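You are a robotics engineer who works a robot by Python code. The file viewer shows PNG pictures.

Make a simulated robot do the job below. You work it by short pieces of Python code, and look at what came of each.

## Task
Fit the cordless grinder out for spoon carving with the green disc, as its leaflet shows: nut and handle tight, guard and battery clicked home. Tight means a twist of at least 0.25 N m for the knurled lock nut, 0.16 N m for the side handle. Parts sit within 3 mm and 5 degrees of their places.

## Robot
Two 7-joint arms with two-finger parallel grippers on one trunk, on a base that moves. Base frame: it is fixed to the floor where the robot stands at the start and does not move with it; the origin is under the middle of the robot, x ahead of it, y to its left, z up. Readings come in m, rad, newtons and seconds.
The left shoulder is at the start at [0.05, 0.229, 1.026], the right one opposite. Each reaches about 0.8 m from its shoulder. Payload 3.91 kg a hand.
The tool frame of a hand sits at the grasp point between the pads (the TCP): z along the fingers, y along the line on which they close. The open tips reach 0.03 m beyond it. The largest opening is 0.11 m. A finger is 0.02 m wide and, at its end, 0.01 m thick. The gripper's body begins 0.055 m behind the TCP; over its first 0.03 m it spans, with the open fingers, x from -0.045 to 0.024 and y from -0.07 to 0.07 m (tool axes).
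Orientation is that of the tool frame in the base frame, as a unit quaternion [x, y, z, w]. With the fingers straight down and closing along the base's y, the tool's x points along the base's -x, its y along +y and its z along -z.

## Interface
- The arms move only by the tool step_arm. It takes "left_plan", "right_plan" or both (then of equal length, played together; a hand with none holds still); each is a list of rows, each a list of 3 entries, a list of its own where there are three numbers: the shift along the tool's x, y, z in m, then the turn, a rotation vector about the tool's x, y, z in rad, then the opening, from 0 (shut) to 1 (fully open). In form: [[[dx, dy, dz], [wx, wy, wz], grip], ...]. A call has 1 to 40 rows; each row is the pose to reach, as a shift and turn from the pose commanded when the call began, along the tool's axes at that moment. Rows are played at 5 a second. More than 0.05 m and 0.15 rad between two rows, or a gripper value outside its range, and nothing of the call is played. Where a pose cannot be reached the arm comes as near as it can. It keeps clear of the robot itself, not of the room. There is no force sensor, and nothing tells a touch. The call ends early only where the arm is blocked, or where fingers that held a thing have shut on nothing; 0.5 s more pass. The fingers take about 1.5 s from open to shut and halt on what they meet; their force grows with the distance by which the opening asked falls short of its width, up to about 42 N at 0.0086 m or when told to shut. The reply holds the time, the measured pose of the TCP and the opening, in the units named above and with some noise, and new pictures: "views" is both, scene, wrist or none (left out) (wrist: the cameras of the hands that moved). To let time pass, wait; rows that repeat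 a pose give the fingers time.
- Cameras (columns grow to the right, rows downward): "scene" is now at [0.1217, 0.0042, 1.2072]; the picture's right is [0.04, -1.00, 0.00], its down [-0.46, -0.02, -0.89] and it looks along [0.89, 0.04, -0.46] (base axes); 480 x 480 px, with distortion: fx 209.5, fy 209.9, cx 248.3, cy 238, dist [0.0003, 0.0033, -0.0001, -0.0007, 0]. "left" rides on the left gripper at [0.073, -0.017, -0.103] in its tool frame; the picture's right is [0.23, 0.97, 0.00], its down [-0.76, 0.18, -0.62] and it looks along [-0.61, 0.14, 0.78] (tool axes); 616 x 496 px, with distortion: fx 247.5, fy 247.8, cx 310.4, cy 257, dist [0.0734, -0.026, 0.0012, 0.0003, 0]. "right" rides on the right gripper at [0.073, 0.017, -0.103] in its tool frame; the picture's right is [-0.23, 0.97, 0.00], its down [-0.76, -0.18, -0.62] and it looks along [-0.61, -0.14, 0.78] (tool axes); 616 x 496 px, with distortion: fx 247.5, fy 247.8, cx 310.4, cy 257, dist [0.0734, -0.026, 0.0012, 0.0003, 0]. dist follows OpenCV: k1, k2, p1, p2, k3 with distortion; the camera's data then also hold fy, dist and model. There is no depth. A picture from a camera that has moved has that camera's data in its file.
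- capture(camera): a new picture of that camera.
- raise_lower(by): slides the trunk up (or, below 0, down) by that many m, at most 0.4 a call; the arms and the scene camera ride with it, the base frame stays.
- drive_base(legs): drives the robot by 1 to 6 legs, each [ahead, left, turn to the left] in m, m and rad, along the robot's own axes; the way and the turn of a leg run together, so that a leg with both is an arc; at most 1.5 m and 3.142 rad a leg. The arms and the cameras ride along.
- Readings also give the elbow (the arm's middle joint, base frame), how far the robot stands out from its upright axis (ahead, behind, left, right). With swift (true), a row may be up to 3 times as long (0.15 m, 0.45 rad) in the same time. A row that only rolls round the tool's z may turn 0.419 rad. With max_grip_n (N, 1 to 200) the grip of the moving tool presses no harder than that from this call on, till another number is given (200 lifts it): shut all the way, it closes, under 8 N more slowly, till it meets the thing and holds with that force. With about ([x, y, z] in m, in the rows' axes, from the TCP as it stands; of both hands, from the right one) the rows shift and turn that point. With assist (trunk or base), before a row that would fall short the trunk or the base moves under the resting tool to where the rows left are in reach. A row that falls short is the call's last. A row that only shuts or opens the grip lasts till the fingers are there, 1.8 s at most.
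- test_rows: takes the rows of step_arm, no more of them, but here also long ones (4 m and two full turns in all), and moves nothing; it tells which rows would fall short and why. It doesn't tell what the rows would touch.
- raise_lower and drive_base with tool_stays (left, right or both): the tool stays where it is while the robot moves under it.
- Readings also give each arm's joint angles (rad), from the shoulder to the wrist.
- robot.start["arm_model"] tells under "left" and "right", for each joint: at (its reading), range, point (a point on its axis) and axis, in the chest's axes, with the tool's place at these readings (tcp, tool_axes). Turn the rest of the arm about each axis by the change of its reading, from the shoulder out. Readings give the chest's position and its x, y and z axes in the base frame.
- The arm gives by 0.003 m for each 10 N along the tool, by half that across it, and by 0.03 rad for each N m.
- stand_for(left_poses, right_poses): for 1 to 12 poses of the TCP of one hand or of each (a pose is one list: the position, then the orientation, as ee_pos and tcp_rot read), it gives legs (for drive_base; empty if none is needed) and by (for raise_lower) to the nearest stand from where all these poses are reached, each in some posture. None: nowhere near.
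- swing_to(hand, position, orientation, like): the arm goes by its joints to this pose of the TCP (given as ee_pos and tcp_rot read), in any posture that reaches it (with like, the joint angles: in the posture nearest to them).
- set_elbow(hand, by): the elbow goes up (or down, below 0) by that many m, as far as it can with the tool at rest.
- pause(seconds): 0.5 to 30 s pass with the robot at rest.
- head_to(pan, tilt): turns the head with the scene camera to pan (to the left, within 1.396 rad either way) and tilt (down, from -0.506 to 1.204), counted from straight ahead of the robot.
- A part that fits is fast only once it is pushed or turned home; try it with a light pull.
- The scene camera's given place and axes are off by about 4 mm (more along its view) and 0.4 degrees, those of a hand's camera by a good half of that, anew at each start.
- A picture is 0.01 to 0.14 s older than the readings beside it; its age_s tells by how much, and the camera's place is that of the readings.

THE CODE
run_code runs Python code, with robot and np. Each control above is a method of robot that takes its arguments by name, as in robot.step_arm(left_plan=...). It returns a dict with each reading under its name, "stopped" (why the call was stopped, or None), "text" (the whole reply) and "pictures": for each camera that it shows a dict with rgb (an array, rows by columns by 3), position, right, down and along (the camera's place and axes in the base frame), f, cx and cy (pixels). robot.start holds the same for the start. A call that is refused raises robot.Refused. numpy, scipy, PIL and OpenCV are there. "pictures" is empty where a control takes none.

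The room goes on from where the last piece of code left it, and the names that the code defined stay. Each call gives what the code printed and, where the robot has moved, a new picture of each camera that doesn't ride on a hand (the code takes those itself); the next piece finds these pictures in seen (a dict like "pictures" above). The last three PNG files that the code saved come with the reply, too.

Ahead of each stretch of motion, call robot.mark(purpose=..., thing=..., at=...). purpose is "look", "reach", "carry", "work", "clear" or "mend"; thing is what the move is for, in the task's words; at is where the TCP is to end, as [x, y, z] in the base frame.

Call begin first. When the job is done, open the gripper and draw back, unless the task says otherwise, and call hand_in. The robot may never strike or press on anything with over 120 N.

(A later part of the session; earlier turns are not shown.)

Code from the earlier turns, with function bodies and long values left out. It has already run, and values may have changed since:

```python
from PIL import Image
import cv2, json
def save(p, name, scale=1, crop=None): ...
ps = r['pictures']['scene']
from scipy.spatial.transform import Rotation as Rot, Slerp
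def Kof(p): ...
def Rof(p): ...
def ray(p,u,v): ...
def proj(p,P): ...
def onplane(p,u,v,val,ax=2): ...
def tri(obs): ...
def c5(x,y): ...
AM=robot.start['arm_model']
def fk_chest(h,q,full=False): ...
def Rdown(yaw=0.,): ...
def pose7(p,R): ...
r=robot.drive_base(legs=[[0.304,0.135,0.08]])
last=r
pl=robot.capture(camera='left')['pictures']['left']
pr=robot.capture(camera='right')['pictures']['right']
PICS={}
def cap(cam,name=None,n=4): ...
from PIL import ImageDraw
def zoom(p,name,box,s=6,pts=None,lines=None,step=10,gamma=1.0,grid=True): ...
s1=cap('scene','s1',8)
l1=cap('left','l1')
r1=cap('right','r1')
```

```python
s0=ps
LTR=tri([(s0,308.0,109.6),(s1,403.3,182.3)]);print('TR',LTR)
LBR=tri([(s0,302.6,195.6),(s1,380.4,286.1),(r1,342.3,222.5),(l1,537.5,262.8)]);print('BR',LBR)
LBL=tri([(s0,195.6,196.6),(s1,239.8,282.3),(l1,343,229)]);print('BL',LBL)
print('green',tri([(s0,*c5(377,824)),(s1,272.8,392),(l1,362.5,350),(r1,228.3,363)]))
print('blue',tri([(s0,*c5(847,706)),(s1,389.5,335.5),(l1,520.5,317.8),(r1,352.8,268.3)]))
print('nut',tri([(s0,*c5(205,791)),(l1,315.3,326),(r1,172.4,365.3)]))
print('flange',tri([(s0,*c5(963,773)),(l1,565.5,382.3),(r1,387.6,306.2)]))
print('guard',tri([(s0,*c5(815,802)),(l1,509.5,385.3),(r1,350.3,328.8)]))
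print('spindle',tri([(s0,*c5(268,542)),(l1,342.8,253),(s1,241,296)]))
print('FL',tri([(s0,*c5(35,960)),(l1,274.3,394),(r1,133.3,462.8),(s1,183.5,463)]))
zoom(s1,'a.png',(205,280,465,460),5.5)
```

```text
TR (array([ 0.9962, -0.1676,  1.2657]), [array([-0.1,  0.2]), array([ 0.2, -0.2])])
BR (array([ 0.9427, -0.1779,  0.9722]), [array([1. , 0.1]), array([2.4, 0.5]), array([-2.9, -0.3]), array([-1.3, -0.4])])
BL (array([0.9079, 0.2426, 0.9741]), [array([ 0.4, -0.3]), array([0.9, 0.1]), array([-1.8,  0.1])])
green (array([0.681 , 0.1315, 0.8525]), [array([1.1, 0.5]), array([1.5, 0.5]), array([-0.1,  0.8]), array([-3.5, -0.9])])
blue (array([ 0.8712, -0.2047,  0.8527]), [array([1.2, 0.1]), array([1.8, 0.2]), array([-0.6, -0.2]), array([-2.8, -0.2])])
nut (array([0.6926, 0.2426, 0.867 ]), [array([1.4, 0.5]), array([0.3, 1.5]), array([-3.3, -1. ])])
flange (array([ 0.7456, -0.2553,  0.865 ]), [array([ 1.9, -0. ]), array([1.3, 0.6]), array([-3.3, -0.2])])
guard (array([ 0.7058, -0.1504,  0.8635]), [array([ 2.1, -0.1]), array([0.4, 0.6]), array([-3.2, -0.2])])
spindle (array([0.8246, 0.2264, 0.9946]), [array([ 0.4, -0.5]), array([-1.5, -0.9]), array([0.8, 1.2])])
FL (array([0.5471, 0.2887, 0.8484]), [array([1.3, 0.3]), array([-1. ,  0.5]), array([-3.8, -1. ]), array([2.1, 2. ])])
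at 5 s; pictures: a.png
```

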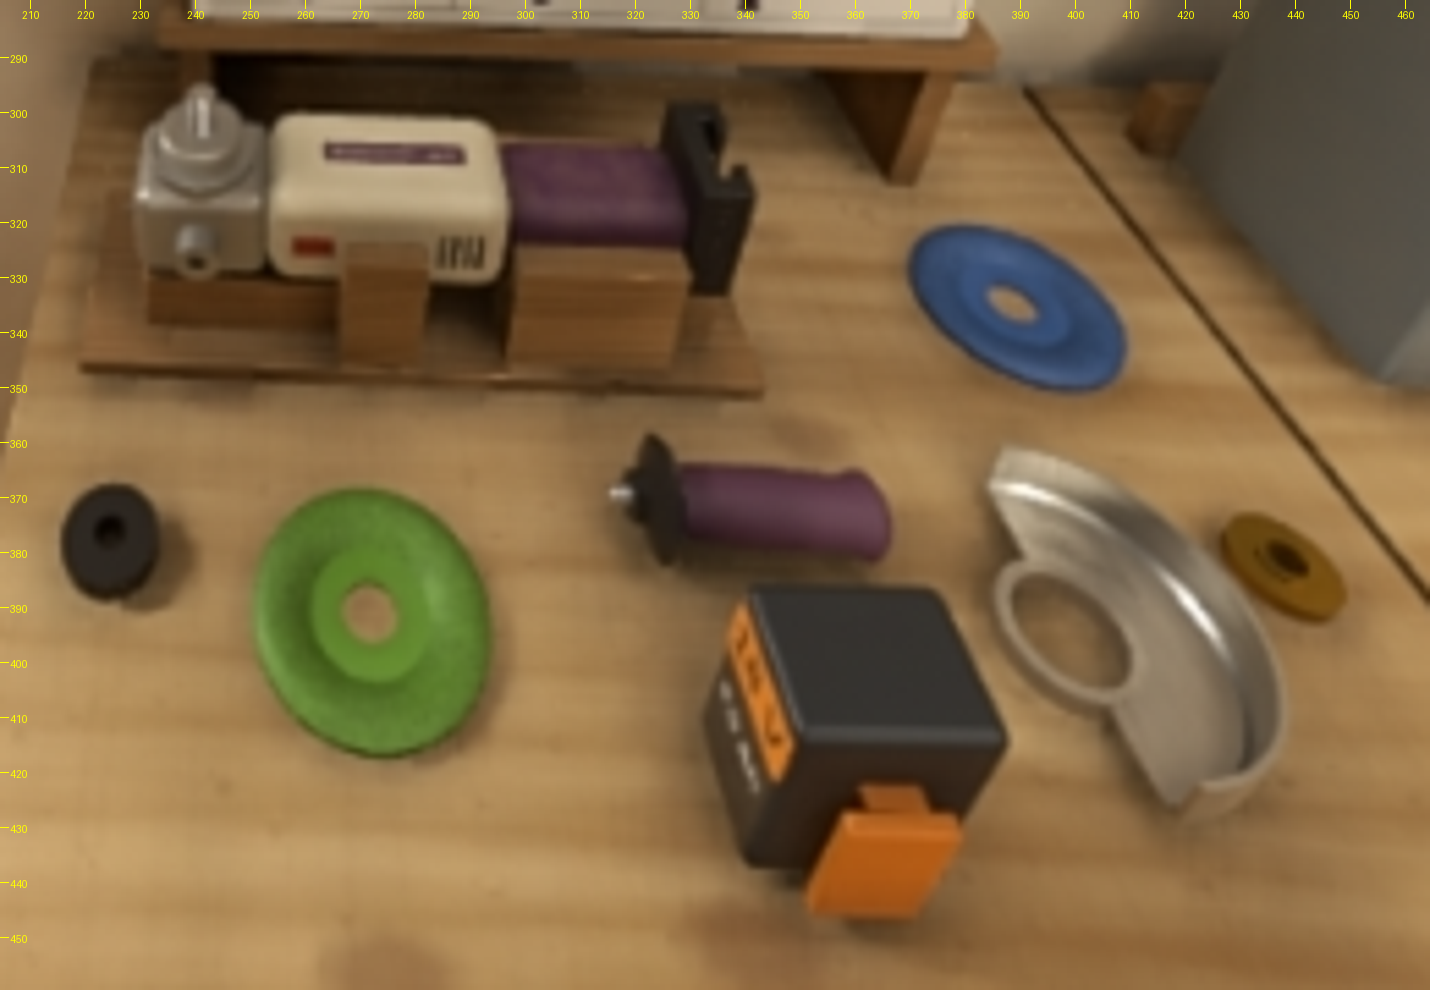

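```python
def Rz(a): return Rot.from_euler('z',a).as_matrix()
def Ry(a): return Rot.from_euler('y',a).as_matrix()
def Rx(a): return Rot.from_euler('x',a).as_matrix()
D2R=np.pi/180
def Rtool(yaw=0.,pitch=0.,roll=0.):  # degrees; pitch leans the fingers ahead; roll about tool z
    return Rz(yaw*D2R)@Ry(-pitch*D2R)@np.diag([-1.,1,-1])@Rz(roll*D2R)
def meas(r,h): return np.array(r[h+'_ee_pos'],float), Rot.from_quat(r[h+'_tcp_rot']).as_matrix()
print(last['right_tcp_rot'],last['right_ee_pos'],last['right_joint angles'])
# camera mounts (in flipped picture convention) from readings
CAMT={}
for h,p in (('left',l1),('right',r1)):
    P,R=meas(last,h); CAMT[h]=(R.T@(p['position']-P),R.T@Rof(p)); print(h,CAMT[h])
CMD={h:[*meas(last,h),1.0] for h in ('left','right')}
def virt(h,P,R,base=None):
    b=dict(base if base is not None else (l1 if h=='left' else r1))
    t,Rc=CAMT[h]; Rw=R@Rc
    b['position']=np.array(P)+R@t; b['right'],b['down'],b['along']=Rw.T
    return b
from scipy.interpolate import PchipInterpolator
def path(h,wps,v=0.04,w=0.12,n=None,start=None,ease=True,blend=0.5):
    """wps: list of (P,R,grip or None). Corners are rounded. Returns list of (P,R,g)."""
    P0,R0,g0=start if start is not None else CMD[h]
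    Ps=[np.array(P0,float)];Rs=[R0];gs=[g0]
    for wp in wps:
        Ps.append(np.array(wp[0],float) if wp[0] is not None else Ps[-1]); Rs.append(wp[1] if wp[1] is not None else Rs[-1]); gs.append(wp[2] if len(wp)>2 and wp[2] is not None else gs[-1])
    d=[max(np.linalg.norm(Ps[i+1]-Ps[i])/v,Rot.from_matrix(Rs[i].T@Rs[i+1]).magnitude()/w,1e-3) for i in range(len(wps))]
    s=np.r_[0,np.cumsum(d)]; S=s[-1]
    sl=Slerp(s,Rot.from_matrix(Rs)); Ps=np.array(Ps)
    if n is None: n=int(np.ceil(S+(2 if ease and S>1.5 else 0)))
    n=max(n,1)
    sp=np.ones(n)
    if ease and n>=4: sp[0]=sp[-1]=0.35; sp[1]=sp[-2]=0.75
    ss=np.cumsum(sp)/sp.sum()*S
    out=[]
    for x in ss:
        x=min(x,S); b=min(blend,x,S-x); xs=np.clip(x+np.linspace(-b,b,9),0,S)
        P=np.array([np.interp(xs,s,Ps[:,k]).mean() for k in range(3)])
        out.append((P,sl(xs).mean().as_matrix(),float(np.interp(x,s,gs))))
    return out
def rows(h,L):
    P0,R0,_=CMD[h]
    return [[[float(x) for x in R0.T@(P-P0)],[float(x) for x in Rot.from_matrix(R0.T@R).as_rotvec()],float(np.clip(g,0,1))] for P,R,g in L]
def pad(D):
    n=max(len(L) for L in D.values()); return {h:L+[L[-1]]*(n-len(L)) for h,L in D.items()}
def test(**D):
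    D=pad(D); r=robot.test_rows(**{h+'_plan':rows(h,L) for h,L in D.items()}); print('TEST',len(next(iter(D.values()))),r['text']); return r
LOG=[]
def report(r,h):
    P,R=meas(r,h); Pc,Rc,_=CMD[h]
    print(h,'t',r['clock'],'pos',P,'err mm',np.round((P-Pc)*1000,1),'rot err(base) mrad',np.round(Rot.from_matrix(R@Rc.T).as_rotvec()*1000,1),'open',r[h+'_opening'],'\n   q',np.array(r[h+'_joint angles']),'elbow',np.array(r[h+'_elbow']),'chest',np.array(r['chest position']),'stopped',r['stopped'])
def go(kw=None,**D):
    global last
    D=pad(D); r=robot.step_arm(**{h+'_plan':rows(h,L) for h,L in D.items()},**(kw or {})); last=r; LOG.append(r)
    for h,L in D.items():
        CMD[h]=list(L[-1]); report(r,h)
    if r['stopped']:
        print('!!!',r['text'])
    return r
BL,BR,TR=LBL[0],LBR[0],LTR[0]
def leaf(a,b): return BL+(BR-BL)*a+(TR-BR)*b
gridL=[np.array([leaf(a,b) for a in np.linspace(0,1,20)]) for b in (0,.3,.6,.9,1)]+[np.array([leaf(a,b) for b in np.linspace(0,1,20)]) for a in (0,1/3,2/3,1)]
A=(np.array([0.80,0.01,1.25]),Rtool(8,50)); B=(np.array([0.86,-0.04,1.085]),Rtool(8,58))
ims=[zoom(virt('right',*X),None,(0,0,616,496),1.2,lines=gridL,pts=[leaf(.73,.16)],grid=False) for X in (A,B)]
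Image.fromarray(np.hstack([np.array(i) for i in ims])).save('a.png')
print(virt('right',*A)['position'],virt('right',*B)['position'])
test(right=path('right',[A,B]))
```

```text
[-0.038, 0.999, 0.001, 0.0] [0.5975, -0.0317, 1.3544] [-0.124, 2.473, 0.904, 1.778, -0.513, 1.81, -2.29]
left (array([ 0.0724, -0.018 , -0.1023]), array([[-0.2285,  0.7611, -0.607 ],
       [-0.9735, -0.1782,  0.1431],
       [ 0.0007,  0.6236,  0.7817]]))
right (array([ 0.0738,  0.0168, -0.1009]), array([[ 0.2261,  0.761 , -0.608 ],
       [-0.9741,  0.1751, -0.1432],
       [-0.0025,  0.6246,  0.7809]]))
[0.6741 0.0092 1.2583] [ 0.7342 -0.0408  1.0758]
TEST 14 every row is in reach
at 5 s; pictures: scene, a.png
```

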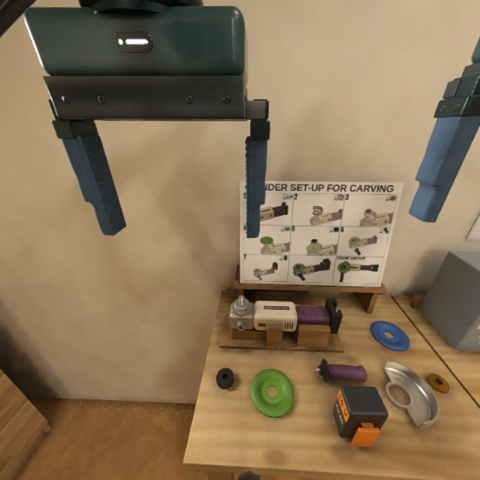

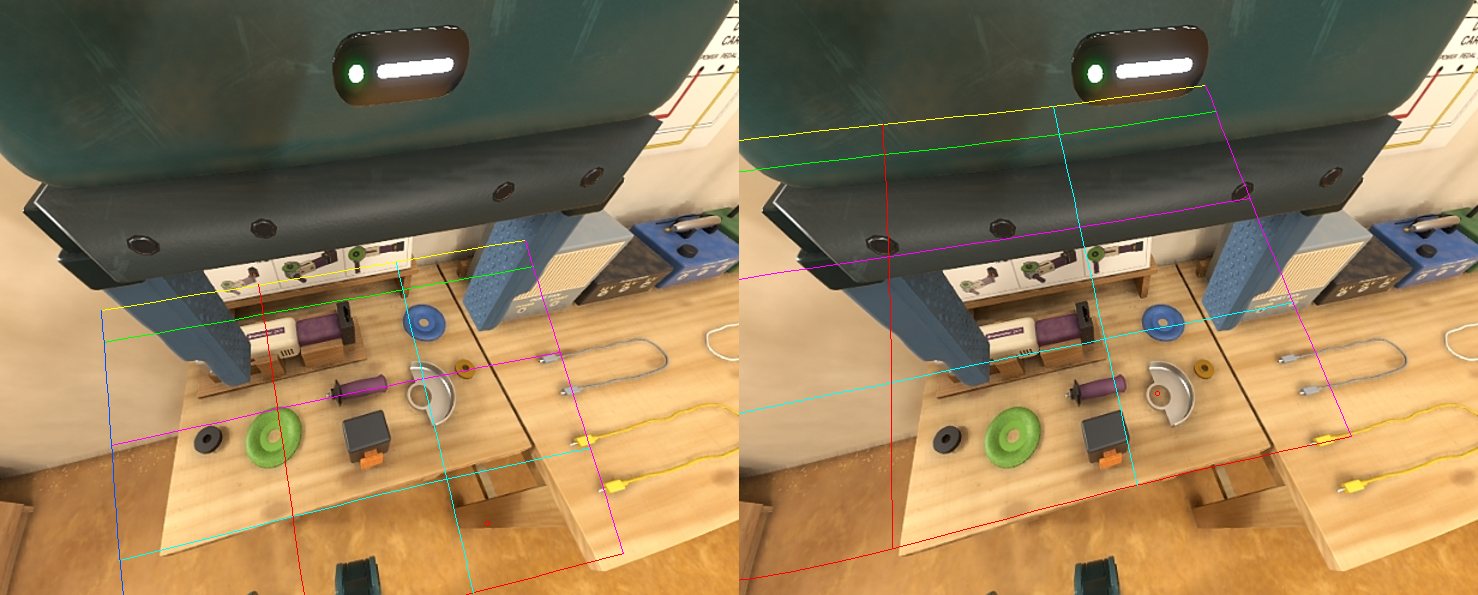

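```python
A=(np.array([0.855,0.01,1.195]),Rtool(8,48))
robot.mark(purpose="look", thing="leaflet", at=A[0].tolist())
go(right=path('right',[A]))
r2=cap('right','r2'); s2=cap('scene','s2')
zoom(r2,'a.png',(0,170,616,496),2.8,grid=False)
```

```text
right t 7.7 pos [0.8539 0.0124 1.1935] err mm [-1.1  2.4 -1.5] rot err(base) mrad [-1.8  3.6  6.5] open 0.1099 
   q [-0.719  2.452  0.888  1.934 -1.813  0.897 -1.873] elbow [ 0.5461 -0.2529  1.3855] chest [0.2929 0.1459 1.2066] stopped None
at 8 s; pictures: scene, a.png
```

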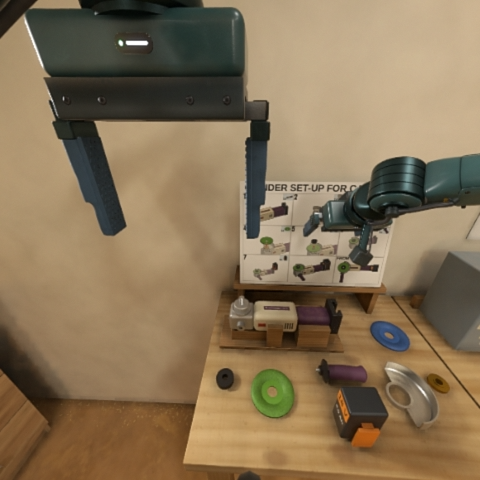

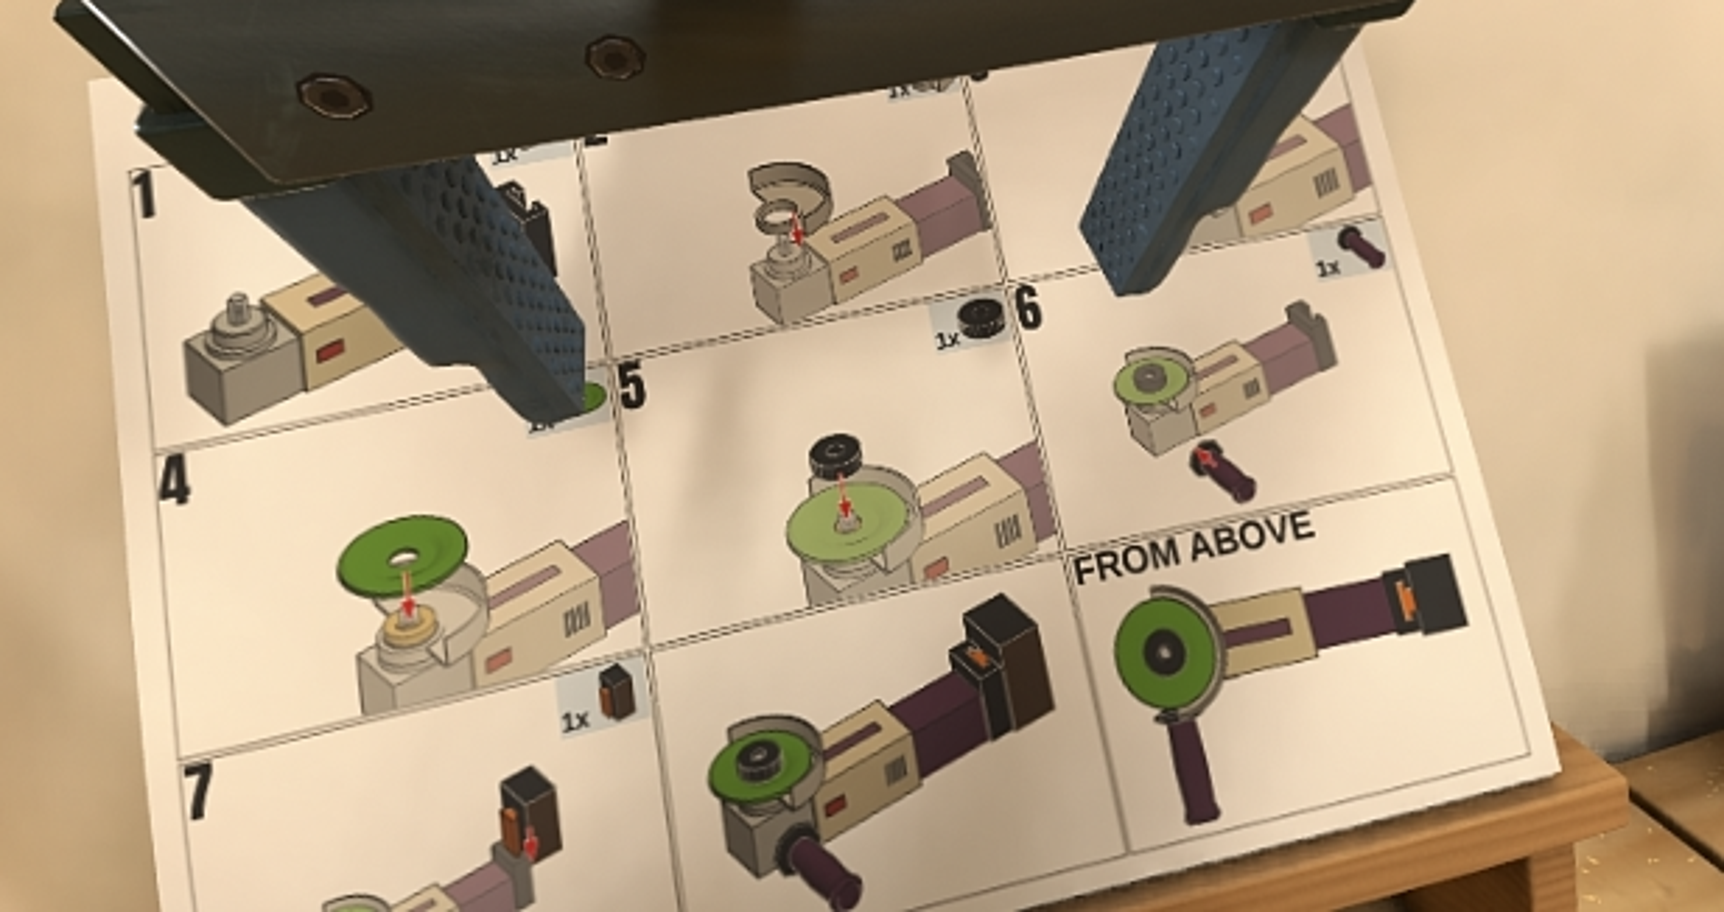

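```python
def rect(p,O,ex,ey,W,H,res,interp=cv2.INTER_CUBIC):
    """picture of the plane O + a*ex + b*ey, a in 0..W (right), b in 0..H (up)"""
    a,b=np.meshgrid(np.arange(0,W,res),np.arange(H,0,-res))
    P=O+a[...,None]*ex+b[...,None]*ey
    uv=fproj(p,P.reshape(-1,3)).reshape(*a.shape,2).astype(np.float32)
    return cv2.remap(p['rgb'],uv[...,0],uv[...,1],interp)
def fproj(p,P):
    Q=(np.atleast_2d(P)-p['position'])@Rof(p)
    x=Q[:,0]/Q[:,2];y=Q[:,1]/Q[:,2];k1,k2,p1,p2,k3=p['dist'];r2_=np.minimum(x*x+y*y,3.5)
    f=1+k1*r2_+k2*r2_**2
    xd=x*f+2*p1*x*y+p2*(r2_+2*x*x); yd=y*f+p1*(r2_+2*y*y)+2*p2*x*y
    o=np.c_[p['f']*xd+p['cx'],p['fy']*yd+p['cy']]; o[Q[:,2]<=0]=-1000
    return o
ex=(BR-BL)/np.linalg.norm(BR-BL); ey=(TR-BR); ey-=ex*(ey@ex); ey/=np.linalg.norm(ey)
Image.fromarray(rect(r2,leaf(.33,0),ex,ey,0.285,0.11,0.00017)).save('a.png')
Image.fromarray(rect(r2,leaf(.1,.3),ex,ey,0.24,0.16,0.00017)).save('b.png')
```

```text
at 8 s; pictures: a.png, b.png
```

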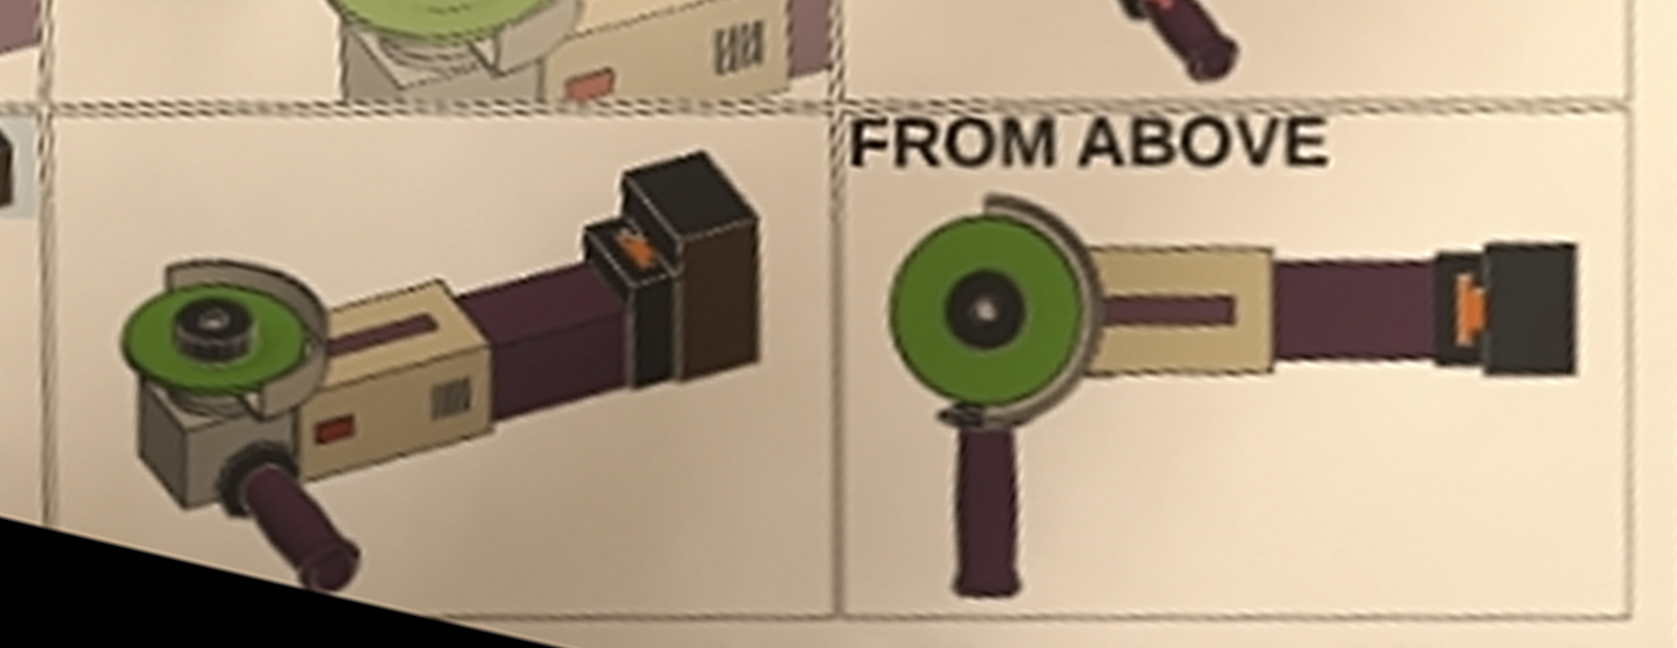

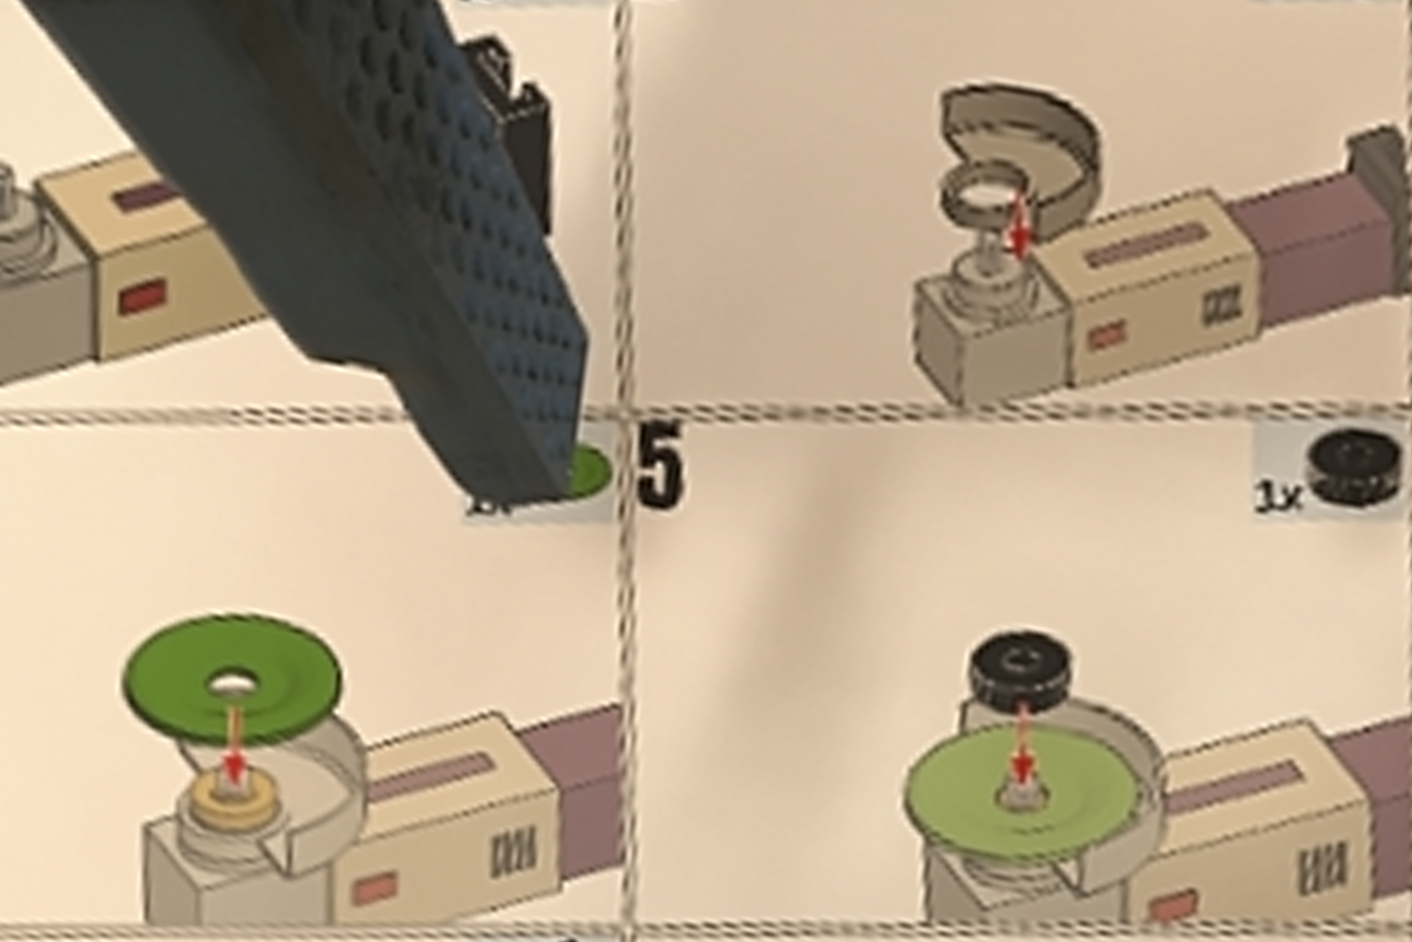

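```python
def top(p,c,z,half=0.08,res=0.00025,name=None,circles=(),segs=(),step=0.01,gamma=1.0):
    """top view: up = +x, right = -y"""
    O=np.array([c[0]-half,c[1]+half,z])
    a=rect(p,O,np.array([0,-1.,0]),np.array([1.,0,0]),2*half,2*half,res)
    if gamma!=1: a=(255*(a/255.)**gamma).astype(np.uint8)
    im=Image.fromarray(a); d=ImageDraw.Draw(im)
    f=lambda x,y:((c[1]+half-y)/res,(c[0]+half-x)/res)
    for x in np.arange(np.ceil((c[0]-half)/step)*step,c[0]+half,step):
        Y=f(x,0)[1]; d.line([(0,Y),(8,Y)],fill=(255,255,0)); d.text((10,Y-5),'%d'%round(x*1000),fill=(255,255,0))
    for y in np.arange(np.ceil((c[1]-half)/step)*step,c[1]+half,step):
        X=f(0,y)[0]; d.line([(X,0),(X,8)],fill=(255,255,0)); d.text((X-10,9),'%d'%round(y*1000),fill=(255,255,0))
    for x,y,r in circles:
        X,Y=f(x,y); R=r/res; d.ellipse([X-R,Y-R,X+R,Y+R],outline=(255,0,0))
    for s in segs: d.line([f(*q[:2]) for q in s],fill=(0,255,255))
    if name: im.save(name)
    return im
def side(*ims,name='a.png'):
    H=max(i.height for i in ims); o=Image.new('RGB',(sum(i.width for i in ims),H)); x=0
    for i in ims: o.paste(i,(x,0)); x+=i.width
    o.save(name)
side(top(r1,(0.71,-0.19),0.8635,0.1),top(l1,(0.71,-0.19),0.8635,0.1))
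```

```text
at 8 s; pictures: a.png
```

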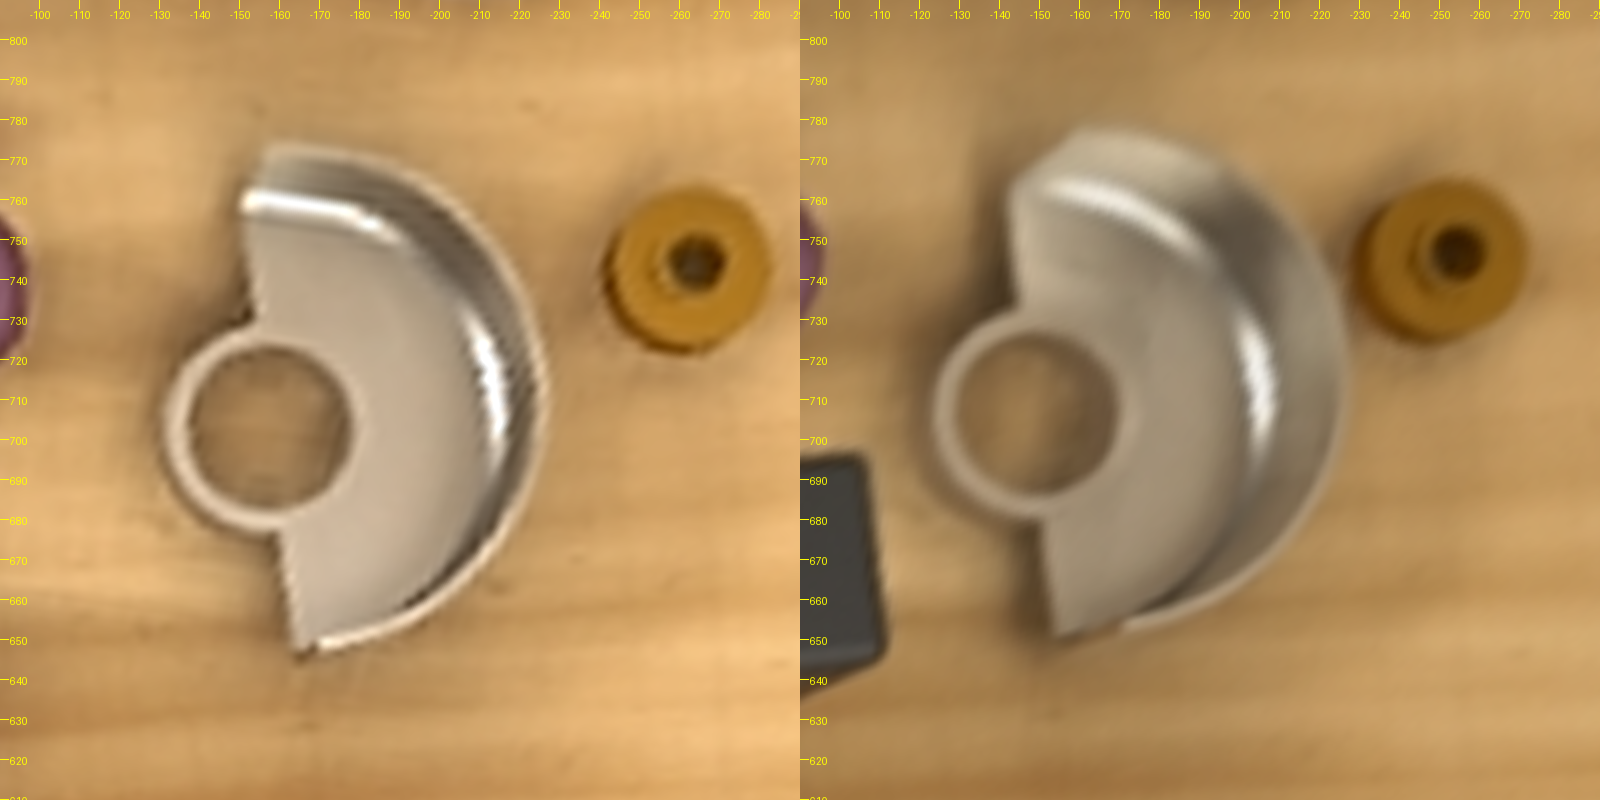

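```python
G0=(np.array([0.708,-0.168,0.965]),Rtool(6.2))
L=path('right',[(np.array([0.74,-0.15,1.06]),Rtool(6.2,10)),G0]); t=test(right=L)
if 'every row' in t['text']:
    robot.mark(purpose="reach", thing="guard", at=[0.708,-0.168,0.884])
    go(right=L)
    r3=cap('right','r3'); s3=cap('scene','s3'); l3=cap('left','l3'); r3['rd']=last
    zoom(r3,'a.png',(0,170,616,496),2.8,step=20)
    top(r3,(0.71,-0.19),0.8635,0.1,name='b.png')
```

```text
TEST 11 every row is in reach
right t 10.4 pos [ 0.7099 -0.1694  0.9639] err mm [ 1.9 -1.4 -1.1] rot err(base) mrad [-2.1  1.9 -0.2] open 0.1099 
   q [-0.878  2.023  0.541  1.993 -1.452  1.112 -2.475] elbow [ 0.5066 -0.3447  1.285 ] chest [0.2924 0.1439 1.2048] stopped None
at 10 s; pictures: scene, a.png, b.png
```

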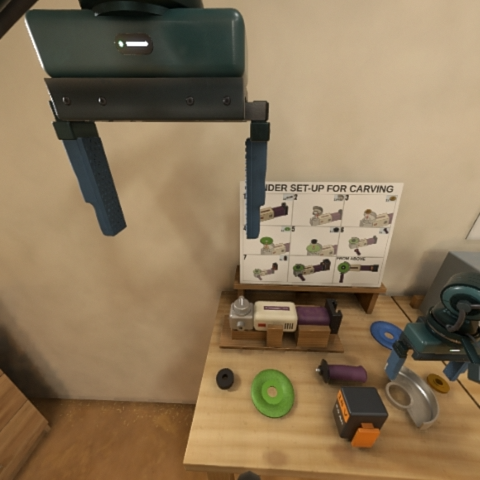

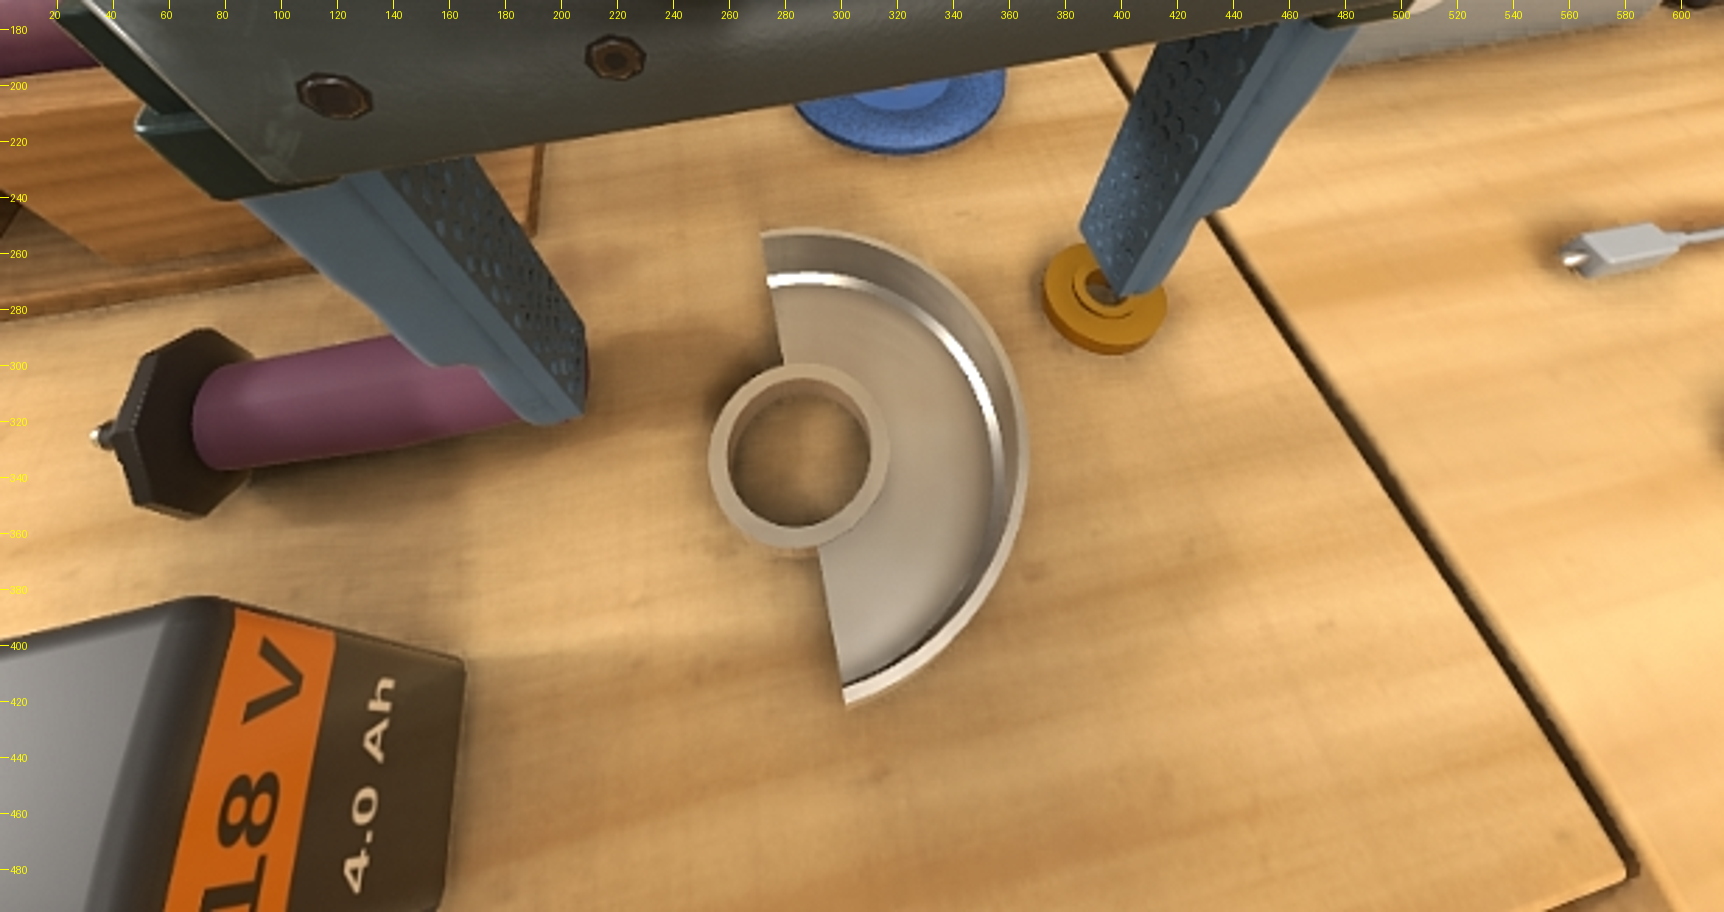

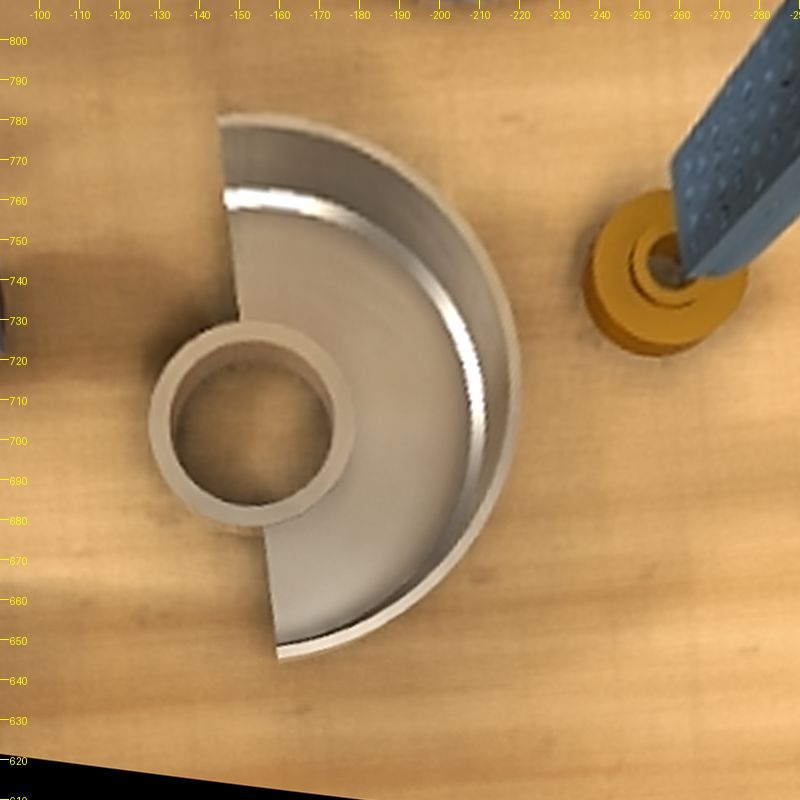

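```python
def fingers(w):
    L=[]
    for s in (1,-1):
        y=s*w/2
        L.append(np.array([[.01,y,-.04],[.01,y,.03],[-.01,y,.03],[-.01,y,-.04]]))
        L.append(np.array([[.01,y,.03],[.01,y+s*.01,.03],[.01,y+s*.01,0]]))
    return L
P,R=meas(last,'right'); print(R.T@(r3['position']-P), R.T@Rof(r3))
P,R=meas(LOG[0],'right'); print(R.T@(r2['position']-P), R.T@Rof(r2))
P,R=meas(last,'left'); print(R.T@(l3['position']-P), R.T@Rof(l3))
print(s1['position'],s2['position'],s3['position'],s1['along'],s2['along'],s3['along'])
print(l1['position'],l3['position'],l1['along'],l3['along'])
vr=virt('right',np.zeros(3),np.eye(3),r2); vl=virt('left',np.zeros(3),np.eye(3),l1)
side(zoom(vr,None,(140,240,230,335),8,lines=fingers(.11)),zoom(vr,None,(365,195,455,290),8,lines=fingers(.11)))
side(zoom(vl,None,(150,195,240,290),8,lines=fingers(.11)),zoom(vl,None,(385,240,475,335),8,lines=fingers(.11)),name='b.png')
```

```text
[ 0.0731  0.0175 -0.1022] [[ 0.2284  0.7609 -0.6074]
 [-0.9736  0.1788 -0.1422]
 [ 0.0004  0.6238  0.7816]]
[ 0.0733  0.0165 -0.1027] [[ 0.2296  0.761  -0.6068]
 [-0.9733  0.1788 -0.144 ]
 [-0.001   0.6236  0.7817]]
[ 0.0724 -0.018  -0.1022] [[-0.2284  0.761  -0.6072]
 [-0.9736 -0.1779  0.1432]
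 [ 0.0009  0.6239  0.7815]]
[0.4141 0.1589 1.3865] [0.4143 0.1589 1.387 ] [0.4142 0.1588 1.3873] [ 0.8799  0.1079 -0.4627] [ 0.8801  0.1079 -0.4624] [ 0.8801  0.108  -0.4624]
[0.4979 0.2079 1.4418] [0.498  0.2078 1.4419] [ 0.5941  0.1884 -0.782 ] [ 0.5943  0.1886 -0.7818]
at 10 s; pictures: a.png, b.png
```

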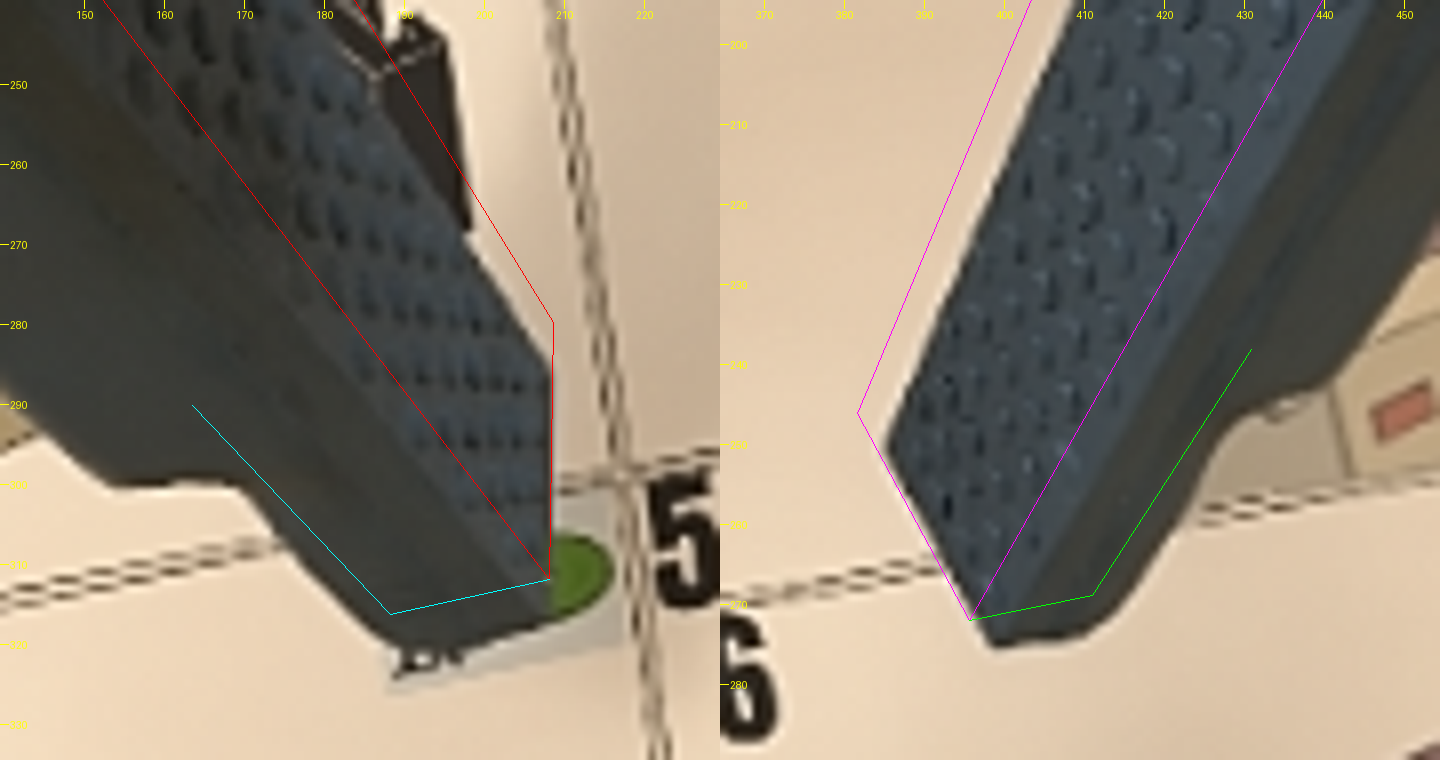

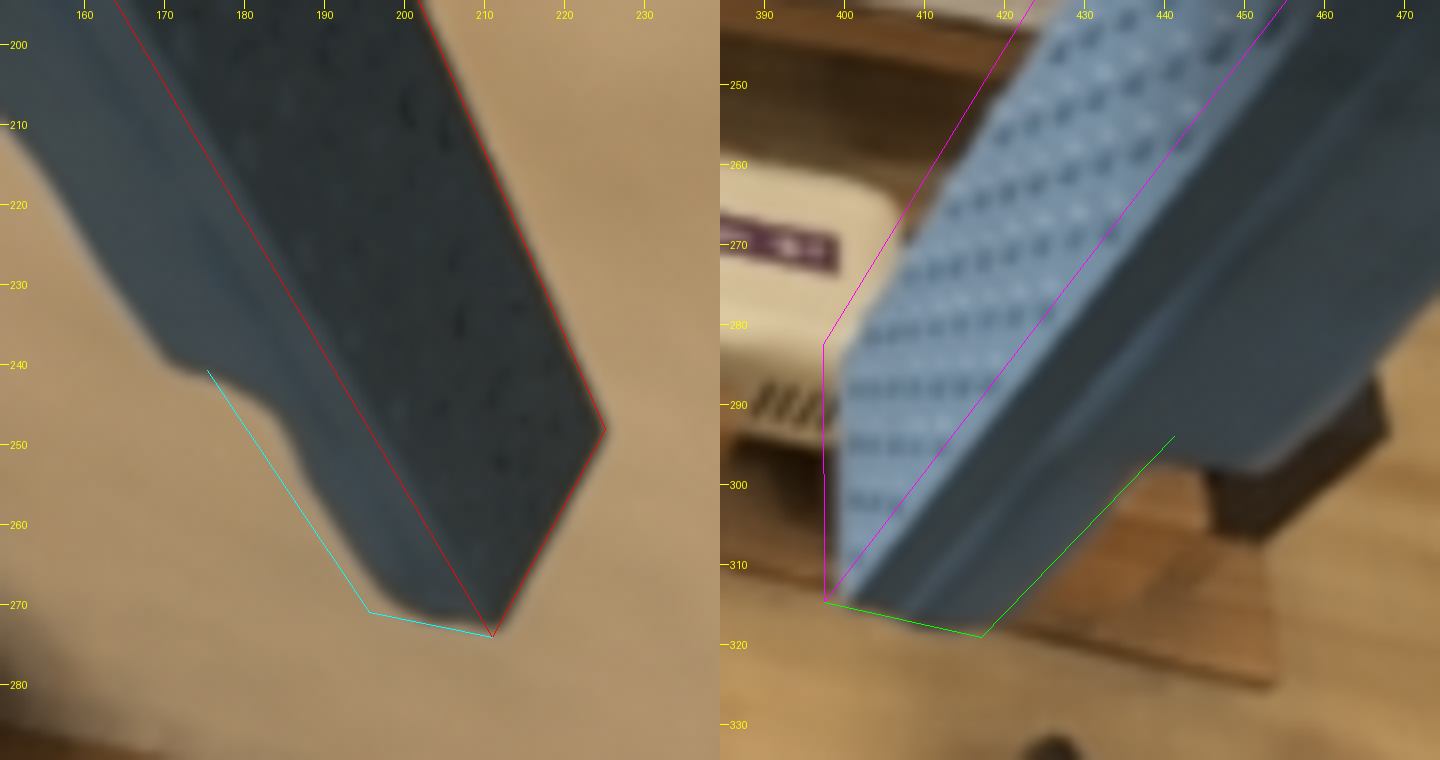

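```python
from scipy.optimize import least_squares
from scipy.ndimage import map_coordinates, gaussian_filter1d
# nominal mounts (mirror symmetric), flipped convention
Rn=np.array([[0.2285,0.761,-0.6072],[-0.9735,0.1785,-0.1427],[0.0,0.6238,0.7816]]); u,_,vt=np.linalg.svd(Rn); Rn=u@vt
Mx=np.diag([1,-1.,1]); NOM={'right':(np.array([0.0731,0.0171,-0.1026]),Rn),'left':(np.array([0.0731,-0.0171,-0.1026]),Mx@Rn@np.diag([-1.,1,1]))}
CORR={c:np.zeros(7) for c in ('scene','left','right')}
PICS['s0']['cam']='scene'
def raw(p):
    if 'raw' not in p: p['raw']=(np.array(p['position'],float),Rof(p),p['f'],p['fy'])
    return p['raw']
def apply(p,c=None):
    P,R,f,fy=raw(p); c=CORR[p['cam']] if c is None else c
    R2=R@Rot.from_rotvec(c[3:6]).as_matrix(); p['position']=P+R@c[:3]; p['right'],p['down'],p['along']=R2.T; p['f']=f*(1+c[6]); p['fy']=fy*(1+c[6]); return p
def hand(p):
    P,R,_,_=raw(p); t,Rc=NOM[p['cam']]; Rt=R@Rc.T; return P-Rt@t,Rt
def virt(h,P,R,base):
    b=dict(base); t,Rc=NOM[h]; _,_,f,fy=raw(base); b['raw']=(np.array(P)+R@t,R@Rc,f,fy); return apply(b)
def intool(p): return virt(p['cam'],np.zeros(3),np.eye(3),p)
for p in PICS.values(): raw(p)
_cap=cap
def cap(cam,name=None,n=4): return apply(_cap(cam,name,n))
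def circ(c,r,a0=0,a1=360,n=90,ax=None):
    a=np.linspace(a0,a1,n)*D2R
    e1,e2=(np.array([1.,0,0]),np.array([0,1.,0])) if ax is None else ax
    return np.array(c)+r*(np.cos(a)[:,None]*e1+np.sin(a)[:,None]*e2)
def samp(p,P):
    uv=fproj(p,P.reshape(-1,3)); im=p['rgb'].astype(float)
    return np.stack([map_coordinates(im[...,k],[uv[:,1],uv[:,0]],order=3,mode='nearest') for k in range(3)],-1).reshape(*P.shape[:-1],3)
def fitcircle(p,c,r,arcs=((0,360),),sr=0.003,fixr=False,sign=0,wts=None,ax=None,it=2):
    """edge fit of a circle in the plane through c; sign +1: brighter outside"""
    c=np.array(c,float); e1,e2=(np.array([1.,0,0]),np.array([0,1.,0])) if ax is None else ax
    a=np.concatenate([np.arange(x,y,4.) for x,y in arcs])*D2R; n=np.cos(a)[:,None]*e1+np.sin(a)[:,None]*e2
    for k in range(it):
        t=np.linspace(-sr,sr,61); S=samp(p,c+n[:,None,:]*(r+t)[None,:,None]); G=np.gradient(S,axis=1)
        g=np.linalg.norm(G,axis=2) if sign==0 else sign*(G@(np.array(wts if wts is not None else [1,1,1.])))
        i=g.argmax(1); ok=(i>0)&(i<60); E=np.c_[np.cos(a),np.sin(a)]*(r+t[i])[:,None]; E=E[ok]
        f=lambda x:(np.linalg.norm(E-x[:2],axis=1)-(r if fixr else x[2]))*1000
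        s=least_squares(f,[0,0,r],loss='cauchy',f_scale=0.25,x_scale=1e-3)
        c=c+s.x[0]*e1+s.x[1]*e2; res=np.median(abs(f(s.x)))
        if not fixr: r=s.x[2]
        sr=sr*0.6
    return c,r,round(res,2),int(ok.sum())
def handmask(p,uv,m=12):
    # True where the open hand hides the picture
    if p['cam']=='scene': return np.zeros(len(uv),bool)
    u=uv[:,0] if p['cam']=='right' else 609-uv[:,0]; v=uv[:,1]
    poly=np.array([[0,0],[616,0],[616,100],[490,180],[440,245],[412,277],[397,278],[383,251],[408,188],[170,227],[210,287],[210,320],[188,323],[150,302],[75,240],[0,200]],np.float32)
    return np.array([cv2.pointPolygonTest(poly,(float(a),float(b)),True)>-m for a,b in zip(u,v)])
def pmatch(ref,p,X,e1,e2,half=0.02,sr=0.012,res=0.0005,blur=(2,0.5)):
    A=rect(ref,X-half*e1-half*e2,e1,e2,2*half-1e-9,2*half-1e-9,res).astype(np.float32); H=half+sr
    B=rect(p,X-H*e1-H*e2,e1,e2,2*H-1e-9,2*H-1e-9,res).astype(np.float32)
    if (A.sum(2)==0).any() or (B.sum(2)==0).mean()>0.1: return None
    f=lambda I,b:(lambda g:cv2.GaussianBlur(g,(0,0),b)-cv2.GaussianBlur(g,(0,0),14))(np.log(I.mean(2)+10))
    M=cv2.matchTemplate(f(B,blur[1]),f(A,blur[0]),cv2.TM_CCOEFF_NORMED); j,i=np.unravel_index(M.argmax(),M.shape)
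    if min(i,j)<2 or i>M.shape[1]-3 or j>M.shape[0]-3: return None
    g=np.array([M[j,i+1]-M[j,i-1],M[j+1,i]-M[j-1,i]])/2; xy=(M[j+1,i+1]+M[j-1,i-1]-M[j+1,i-1]-M[j-1,i+1])/4
    Hs=np.array([[M[j,i+1]+M[j,i-1]-2*M[j,i],xy],[xy,M[j+1,i]+M[j-1,i]-2*M[j,i]]]); ev=np.linalg.eigvalsh(-Hs)
    if ev[0]<=0: return None
    d=np.array([i,j])-np.linalg.solve(Hs,g); off=d*res-sr
    return fproj(p,X+off[0]*e1-off[1]*e2)[0],M[j,i],ev[0]/ev[1],off
TR_=[]  # tracks: (name, [(pic,u,v,sigma)])
n_=np.cross(ex,ey)
for (u,v) in [(85,297),(145,370),(178,404),(206,390),(282,240),(322,258),(298,333),(360,358),(350,284),(225,307),(367,280),(412,305),(440,341),(416,403),(505,384),(272,442),(293,480),(355,405),(220,417),(188,460),(62,341),(70,452),(395,372),(460,358),(486,258)]:
    o,d=ray(r2,u,v); X=o+d*((BL-o)@n_)/(d@n_); obs=[('r2',u,v,0.3)]
    for k in ('s0','s3','r1','l1'):
        p=PICS[k]
        if handmask(p,fproj(p,X),8)[0]: continue
        m=pmatch(r2,p,X,ex,ey,blur=(6 if k=='s0' else 4,1))
        if m and m[1]>0.85 and m[2]>0.2: obs.append((k,*m[0],0.3))
    if len(obs)>1: TR_.append(('leaf',obs))
print([[o[0] for o in t[1]] for t in TR_])
def ctrack(name,keys,c,r,guess={},**kw):
    obs=[]
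    for k in keys:
        p=PICS[k]; cc,rr,res,n=fitcircle(p,np.array(c)+guess.get(k,0),r,**kw); print(name,k,cc,round(rr*1000,2),res,n); obs.append((k,*fproj(p,cc)[0],0.3))
    return (name,obs)
gs={'r1':np.array([-.003,-.007,0]),'l1':np.array([0,.002,0]),'s1':np.array([0.002,.004,0]),'s0':np.array([0.003,.004,0]),'r3':np.array([-.002,-.003,0])}
T1=ctrack('green',['s0','s1','l1','r1'],[0.681,0.1315,0.8525],0.011,gs,sr=0.005,sign=1,wts=[-1,1,0])
T2=ctrack('blue',['s0','s1','l1','r1'],[0.8712,-0.2047,0.8525],0.011,gs,sr=0.005,sign=1,wts=[-1,0,1])
T3=ctrack('greenO',['s0','s1','l1','r1'],[0.681,0.1315,0.857],0.05,gs,sr=0.005,sign=-1,wts=[-1,1,0])
T4=ctrack('blueO',['s0','s1','l1','r1'],[0.8712,-0.2047,0.857],0.05,gs,sr=0.005,sign=-1,wts=[-1,0,1])
T5=ctrack('ring',['s1','l1','r1','r3'],[0.7058,-0.1504,0.8635],0.021,gs,sr=0.003,sign=1)
```

```text
[['r2', 's0'], ['r2', 's0', 's3'], ['r2', 's0', 's3'], ['r2', 's0', 's3'], ['r2', 's3'], ['r2', 's3'], ['r2', 's3'], ['r2', 's3'], ['r2', 's3'], ['r2', 's0', 's3'], ['r2', 's0', 's3'], ['r2', 's0', 's3'], ['r2', 's0'], ['r2', 's0', 's3'], ['r2', 's3'], ['r2', 's0', 's3'], ['r2', 's0', 's3'], ['r2', 's0'], ['r2', 's0', 's3'], ['r2', 's3'], ['r2', 's3'], ['r2', 's0', 's3']]
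green s0 [0.6819 0.1364 0.8525] 9.85 0.26 90
green s1 [0.6838 0.1373 0.8525] 11.01 0.18 90
green l1 [0.6837 0.1314 0.8525] 10.97 0.17 90
green r1 [0.6783 0.1246 0.8525] 11.02 0.11 90
blue s0 [ 0.8722 -0.1993  0.8525] 8.88 0.64 77
blue s1 [ 0.8736 -0.1984  0.8525] 10.36 0.22 90
blue l1 [ 0.8727 -0.2055  0.8525] 10.68 0.15 90
blue r1 [ 0.8695 -0.2128  0.8525] 10.44 0.1 90
greenO s0 [0.6805 0.1358 0.857 ] 49.06 1.05 72
greenO s1 [0.6824 0.1372 0.857 ] 49.34 0.25 90
greenO l1 [0.6827 0.1319 0.857 ] 49.24 0.22 90
greenO r1 [0.6778 0.124  0.857 ] 49.31 0.19 90
blueO s0 [ 0.8717 -0.1994  0.857 ] 48.19 0.41 61
blueO s1 [ 0.8712 -0.1971  0.857 ] 49.67 0.38 90
blueO l1 [ 0.871  -0.2038  0.857 ] 49.63 0.37 90
blueO r1 [ 0.8681 -0.2123  0.857 ] 49.78 0.26 90
ring s1 [ 0.7073 -0.1434  0.8635] 20.61 0.19 90
ring l1 [ 0.7067 -0.1491  0.8635] 20.54 0.12 90
ring r1 [ 0.703  -0.1573  0.8635] 20.84 0.13 90
ring r3 [ 0.7043 -0.1529  0.8635] 20.71 0.07 90
at 10 s; pictures: none, as the robot has not moved
```

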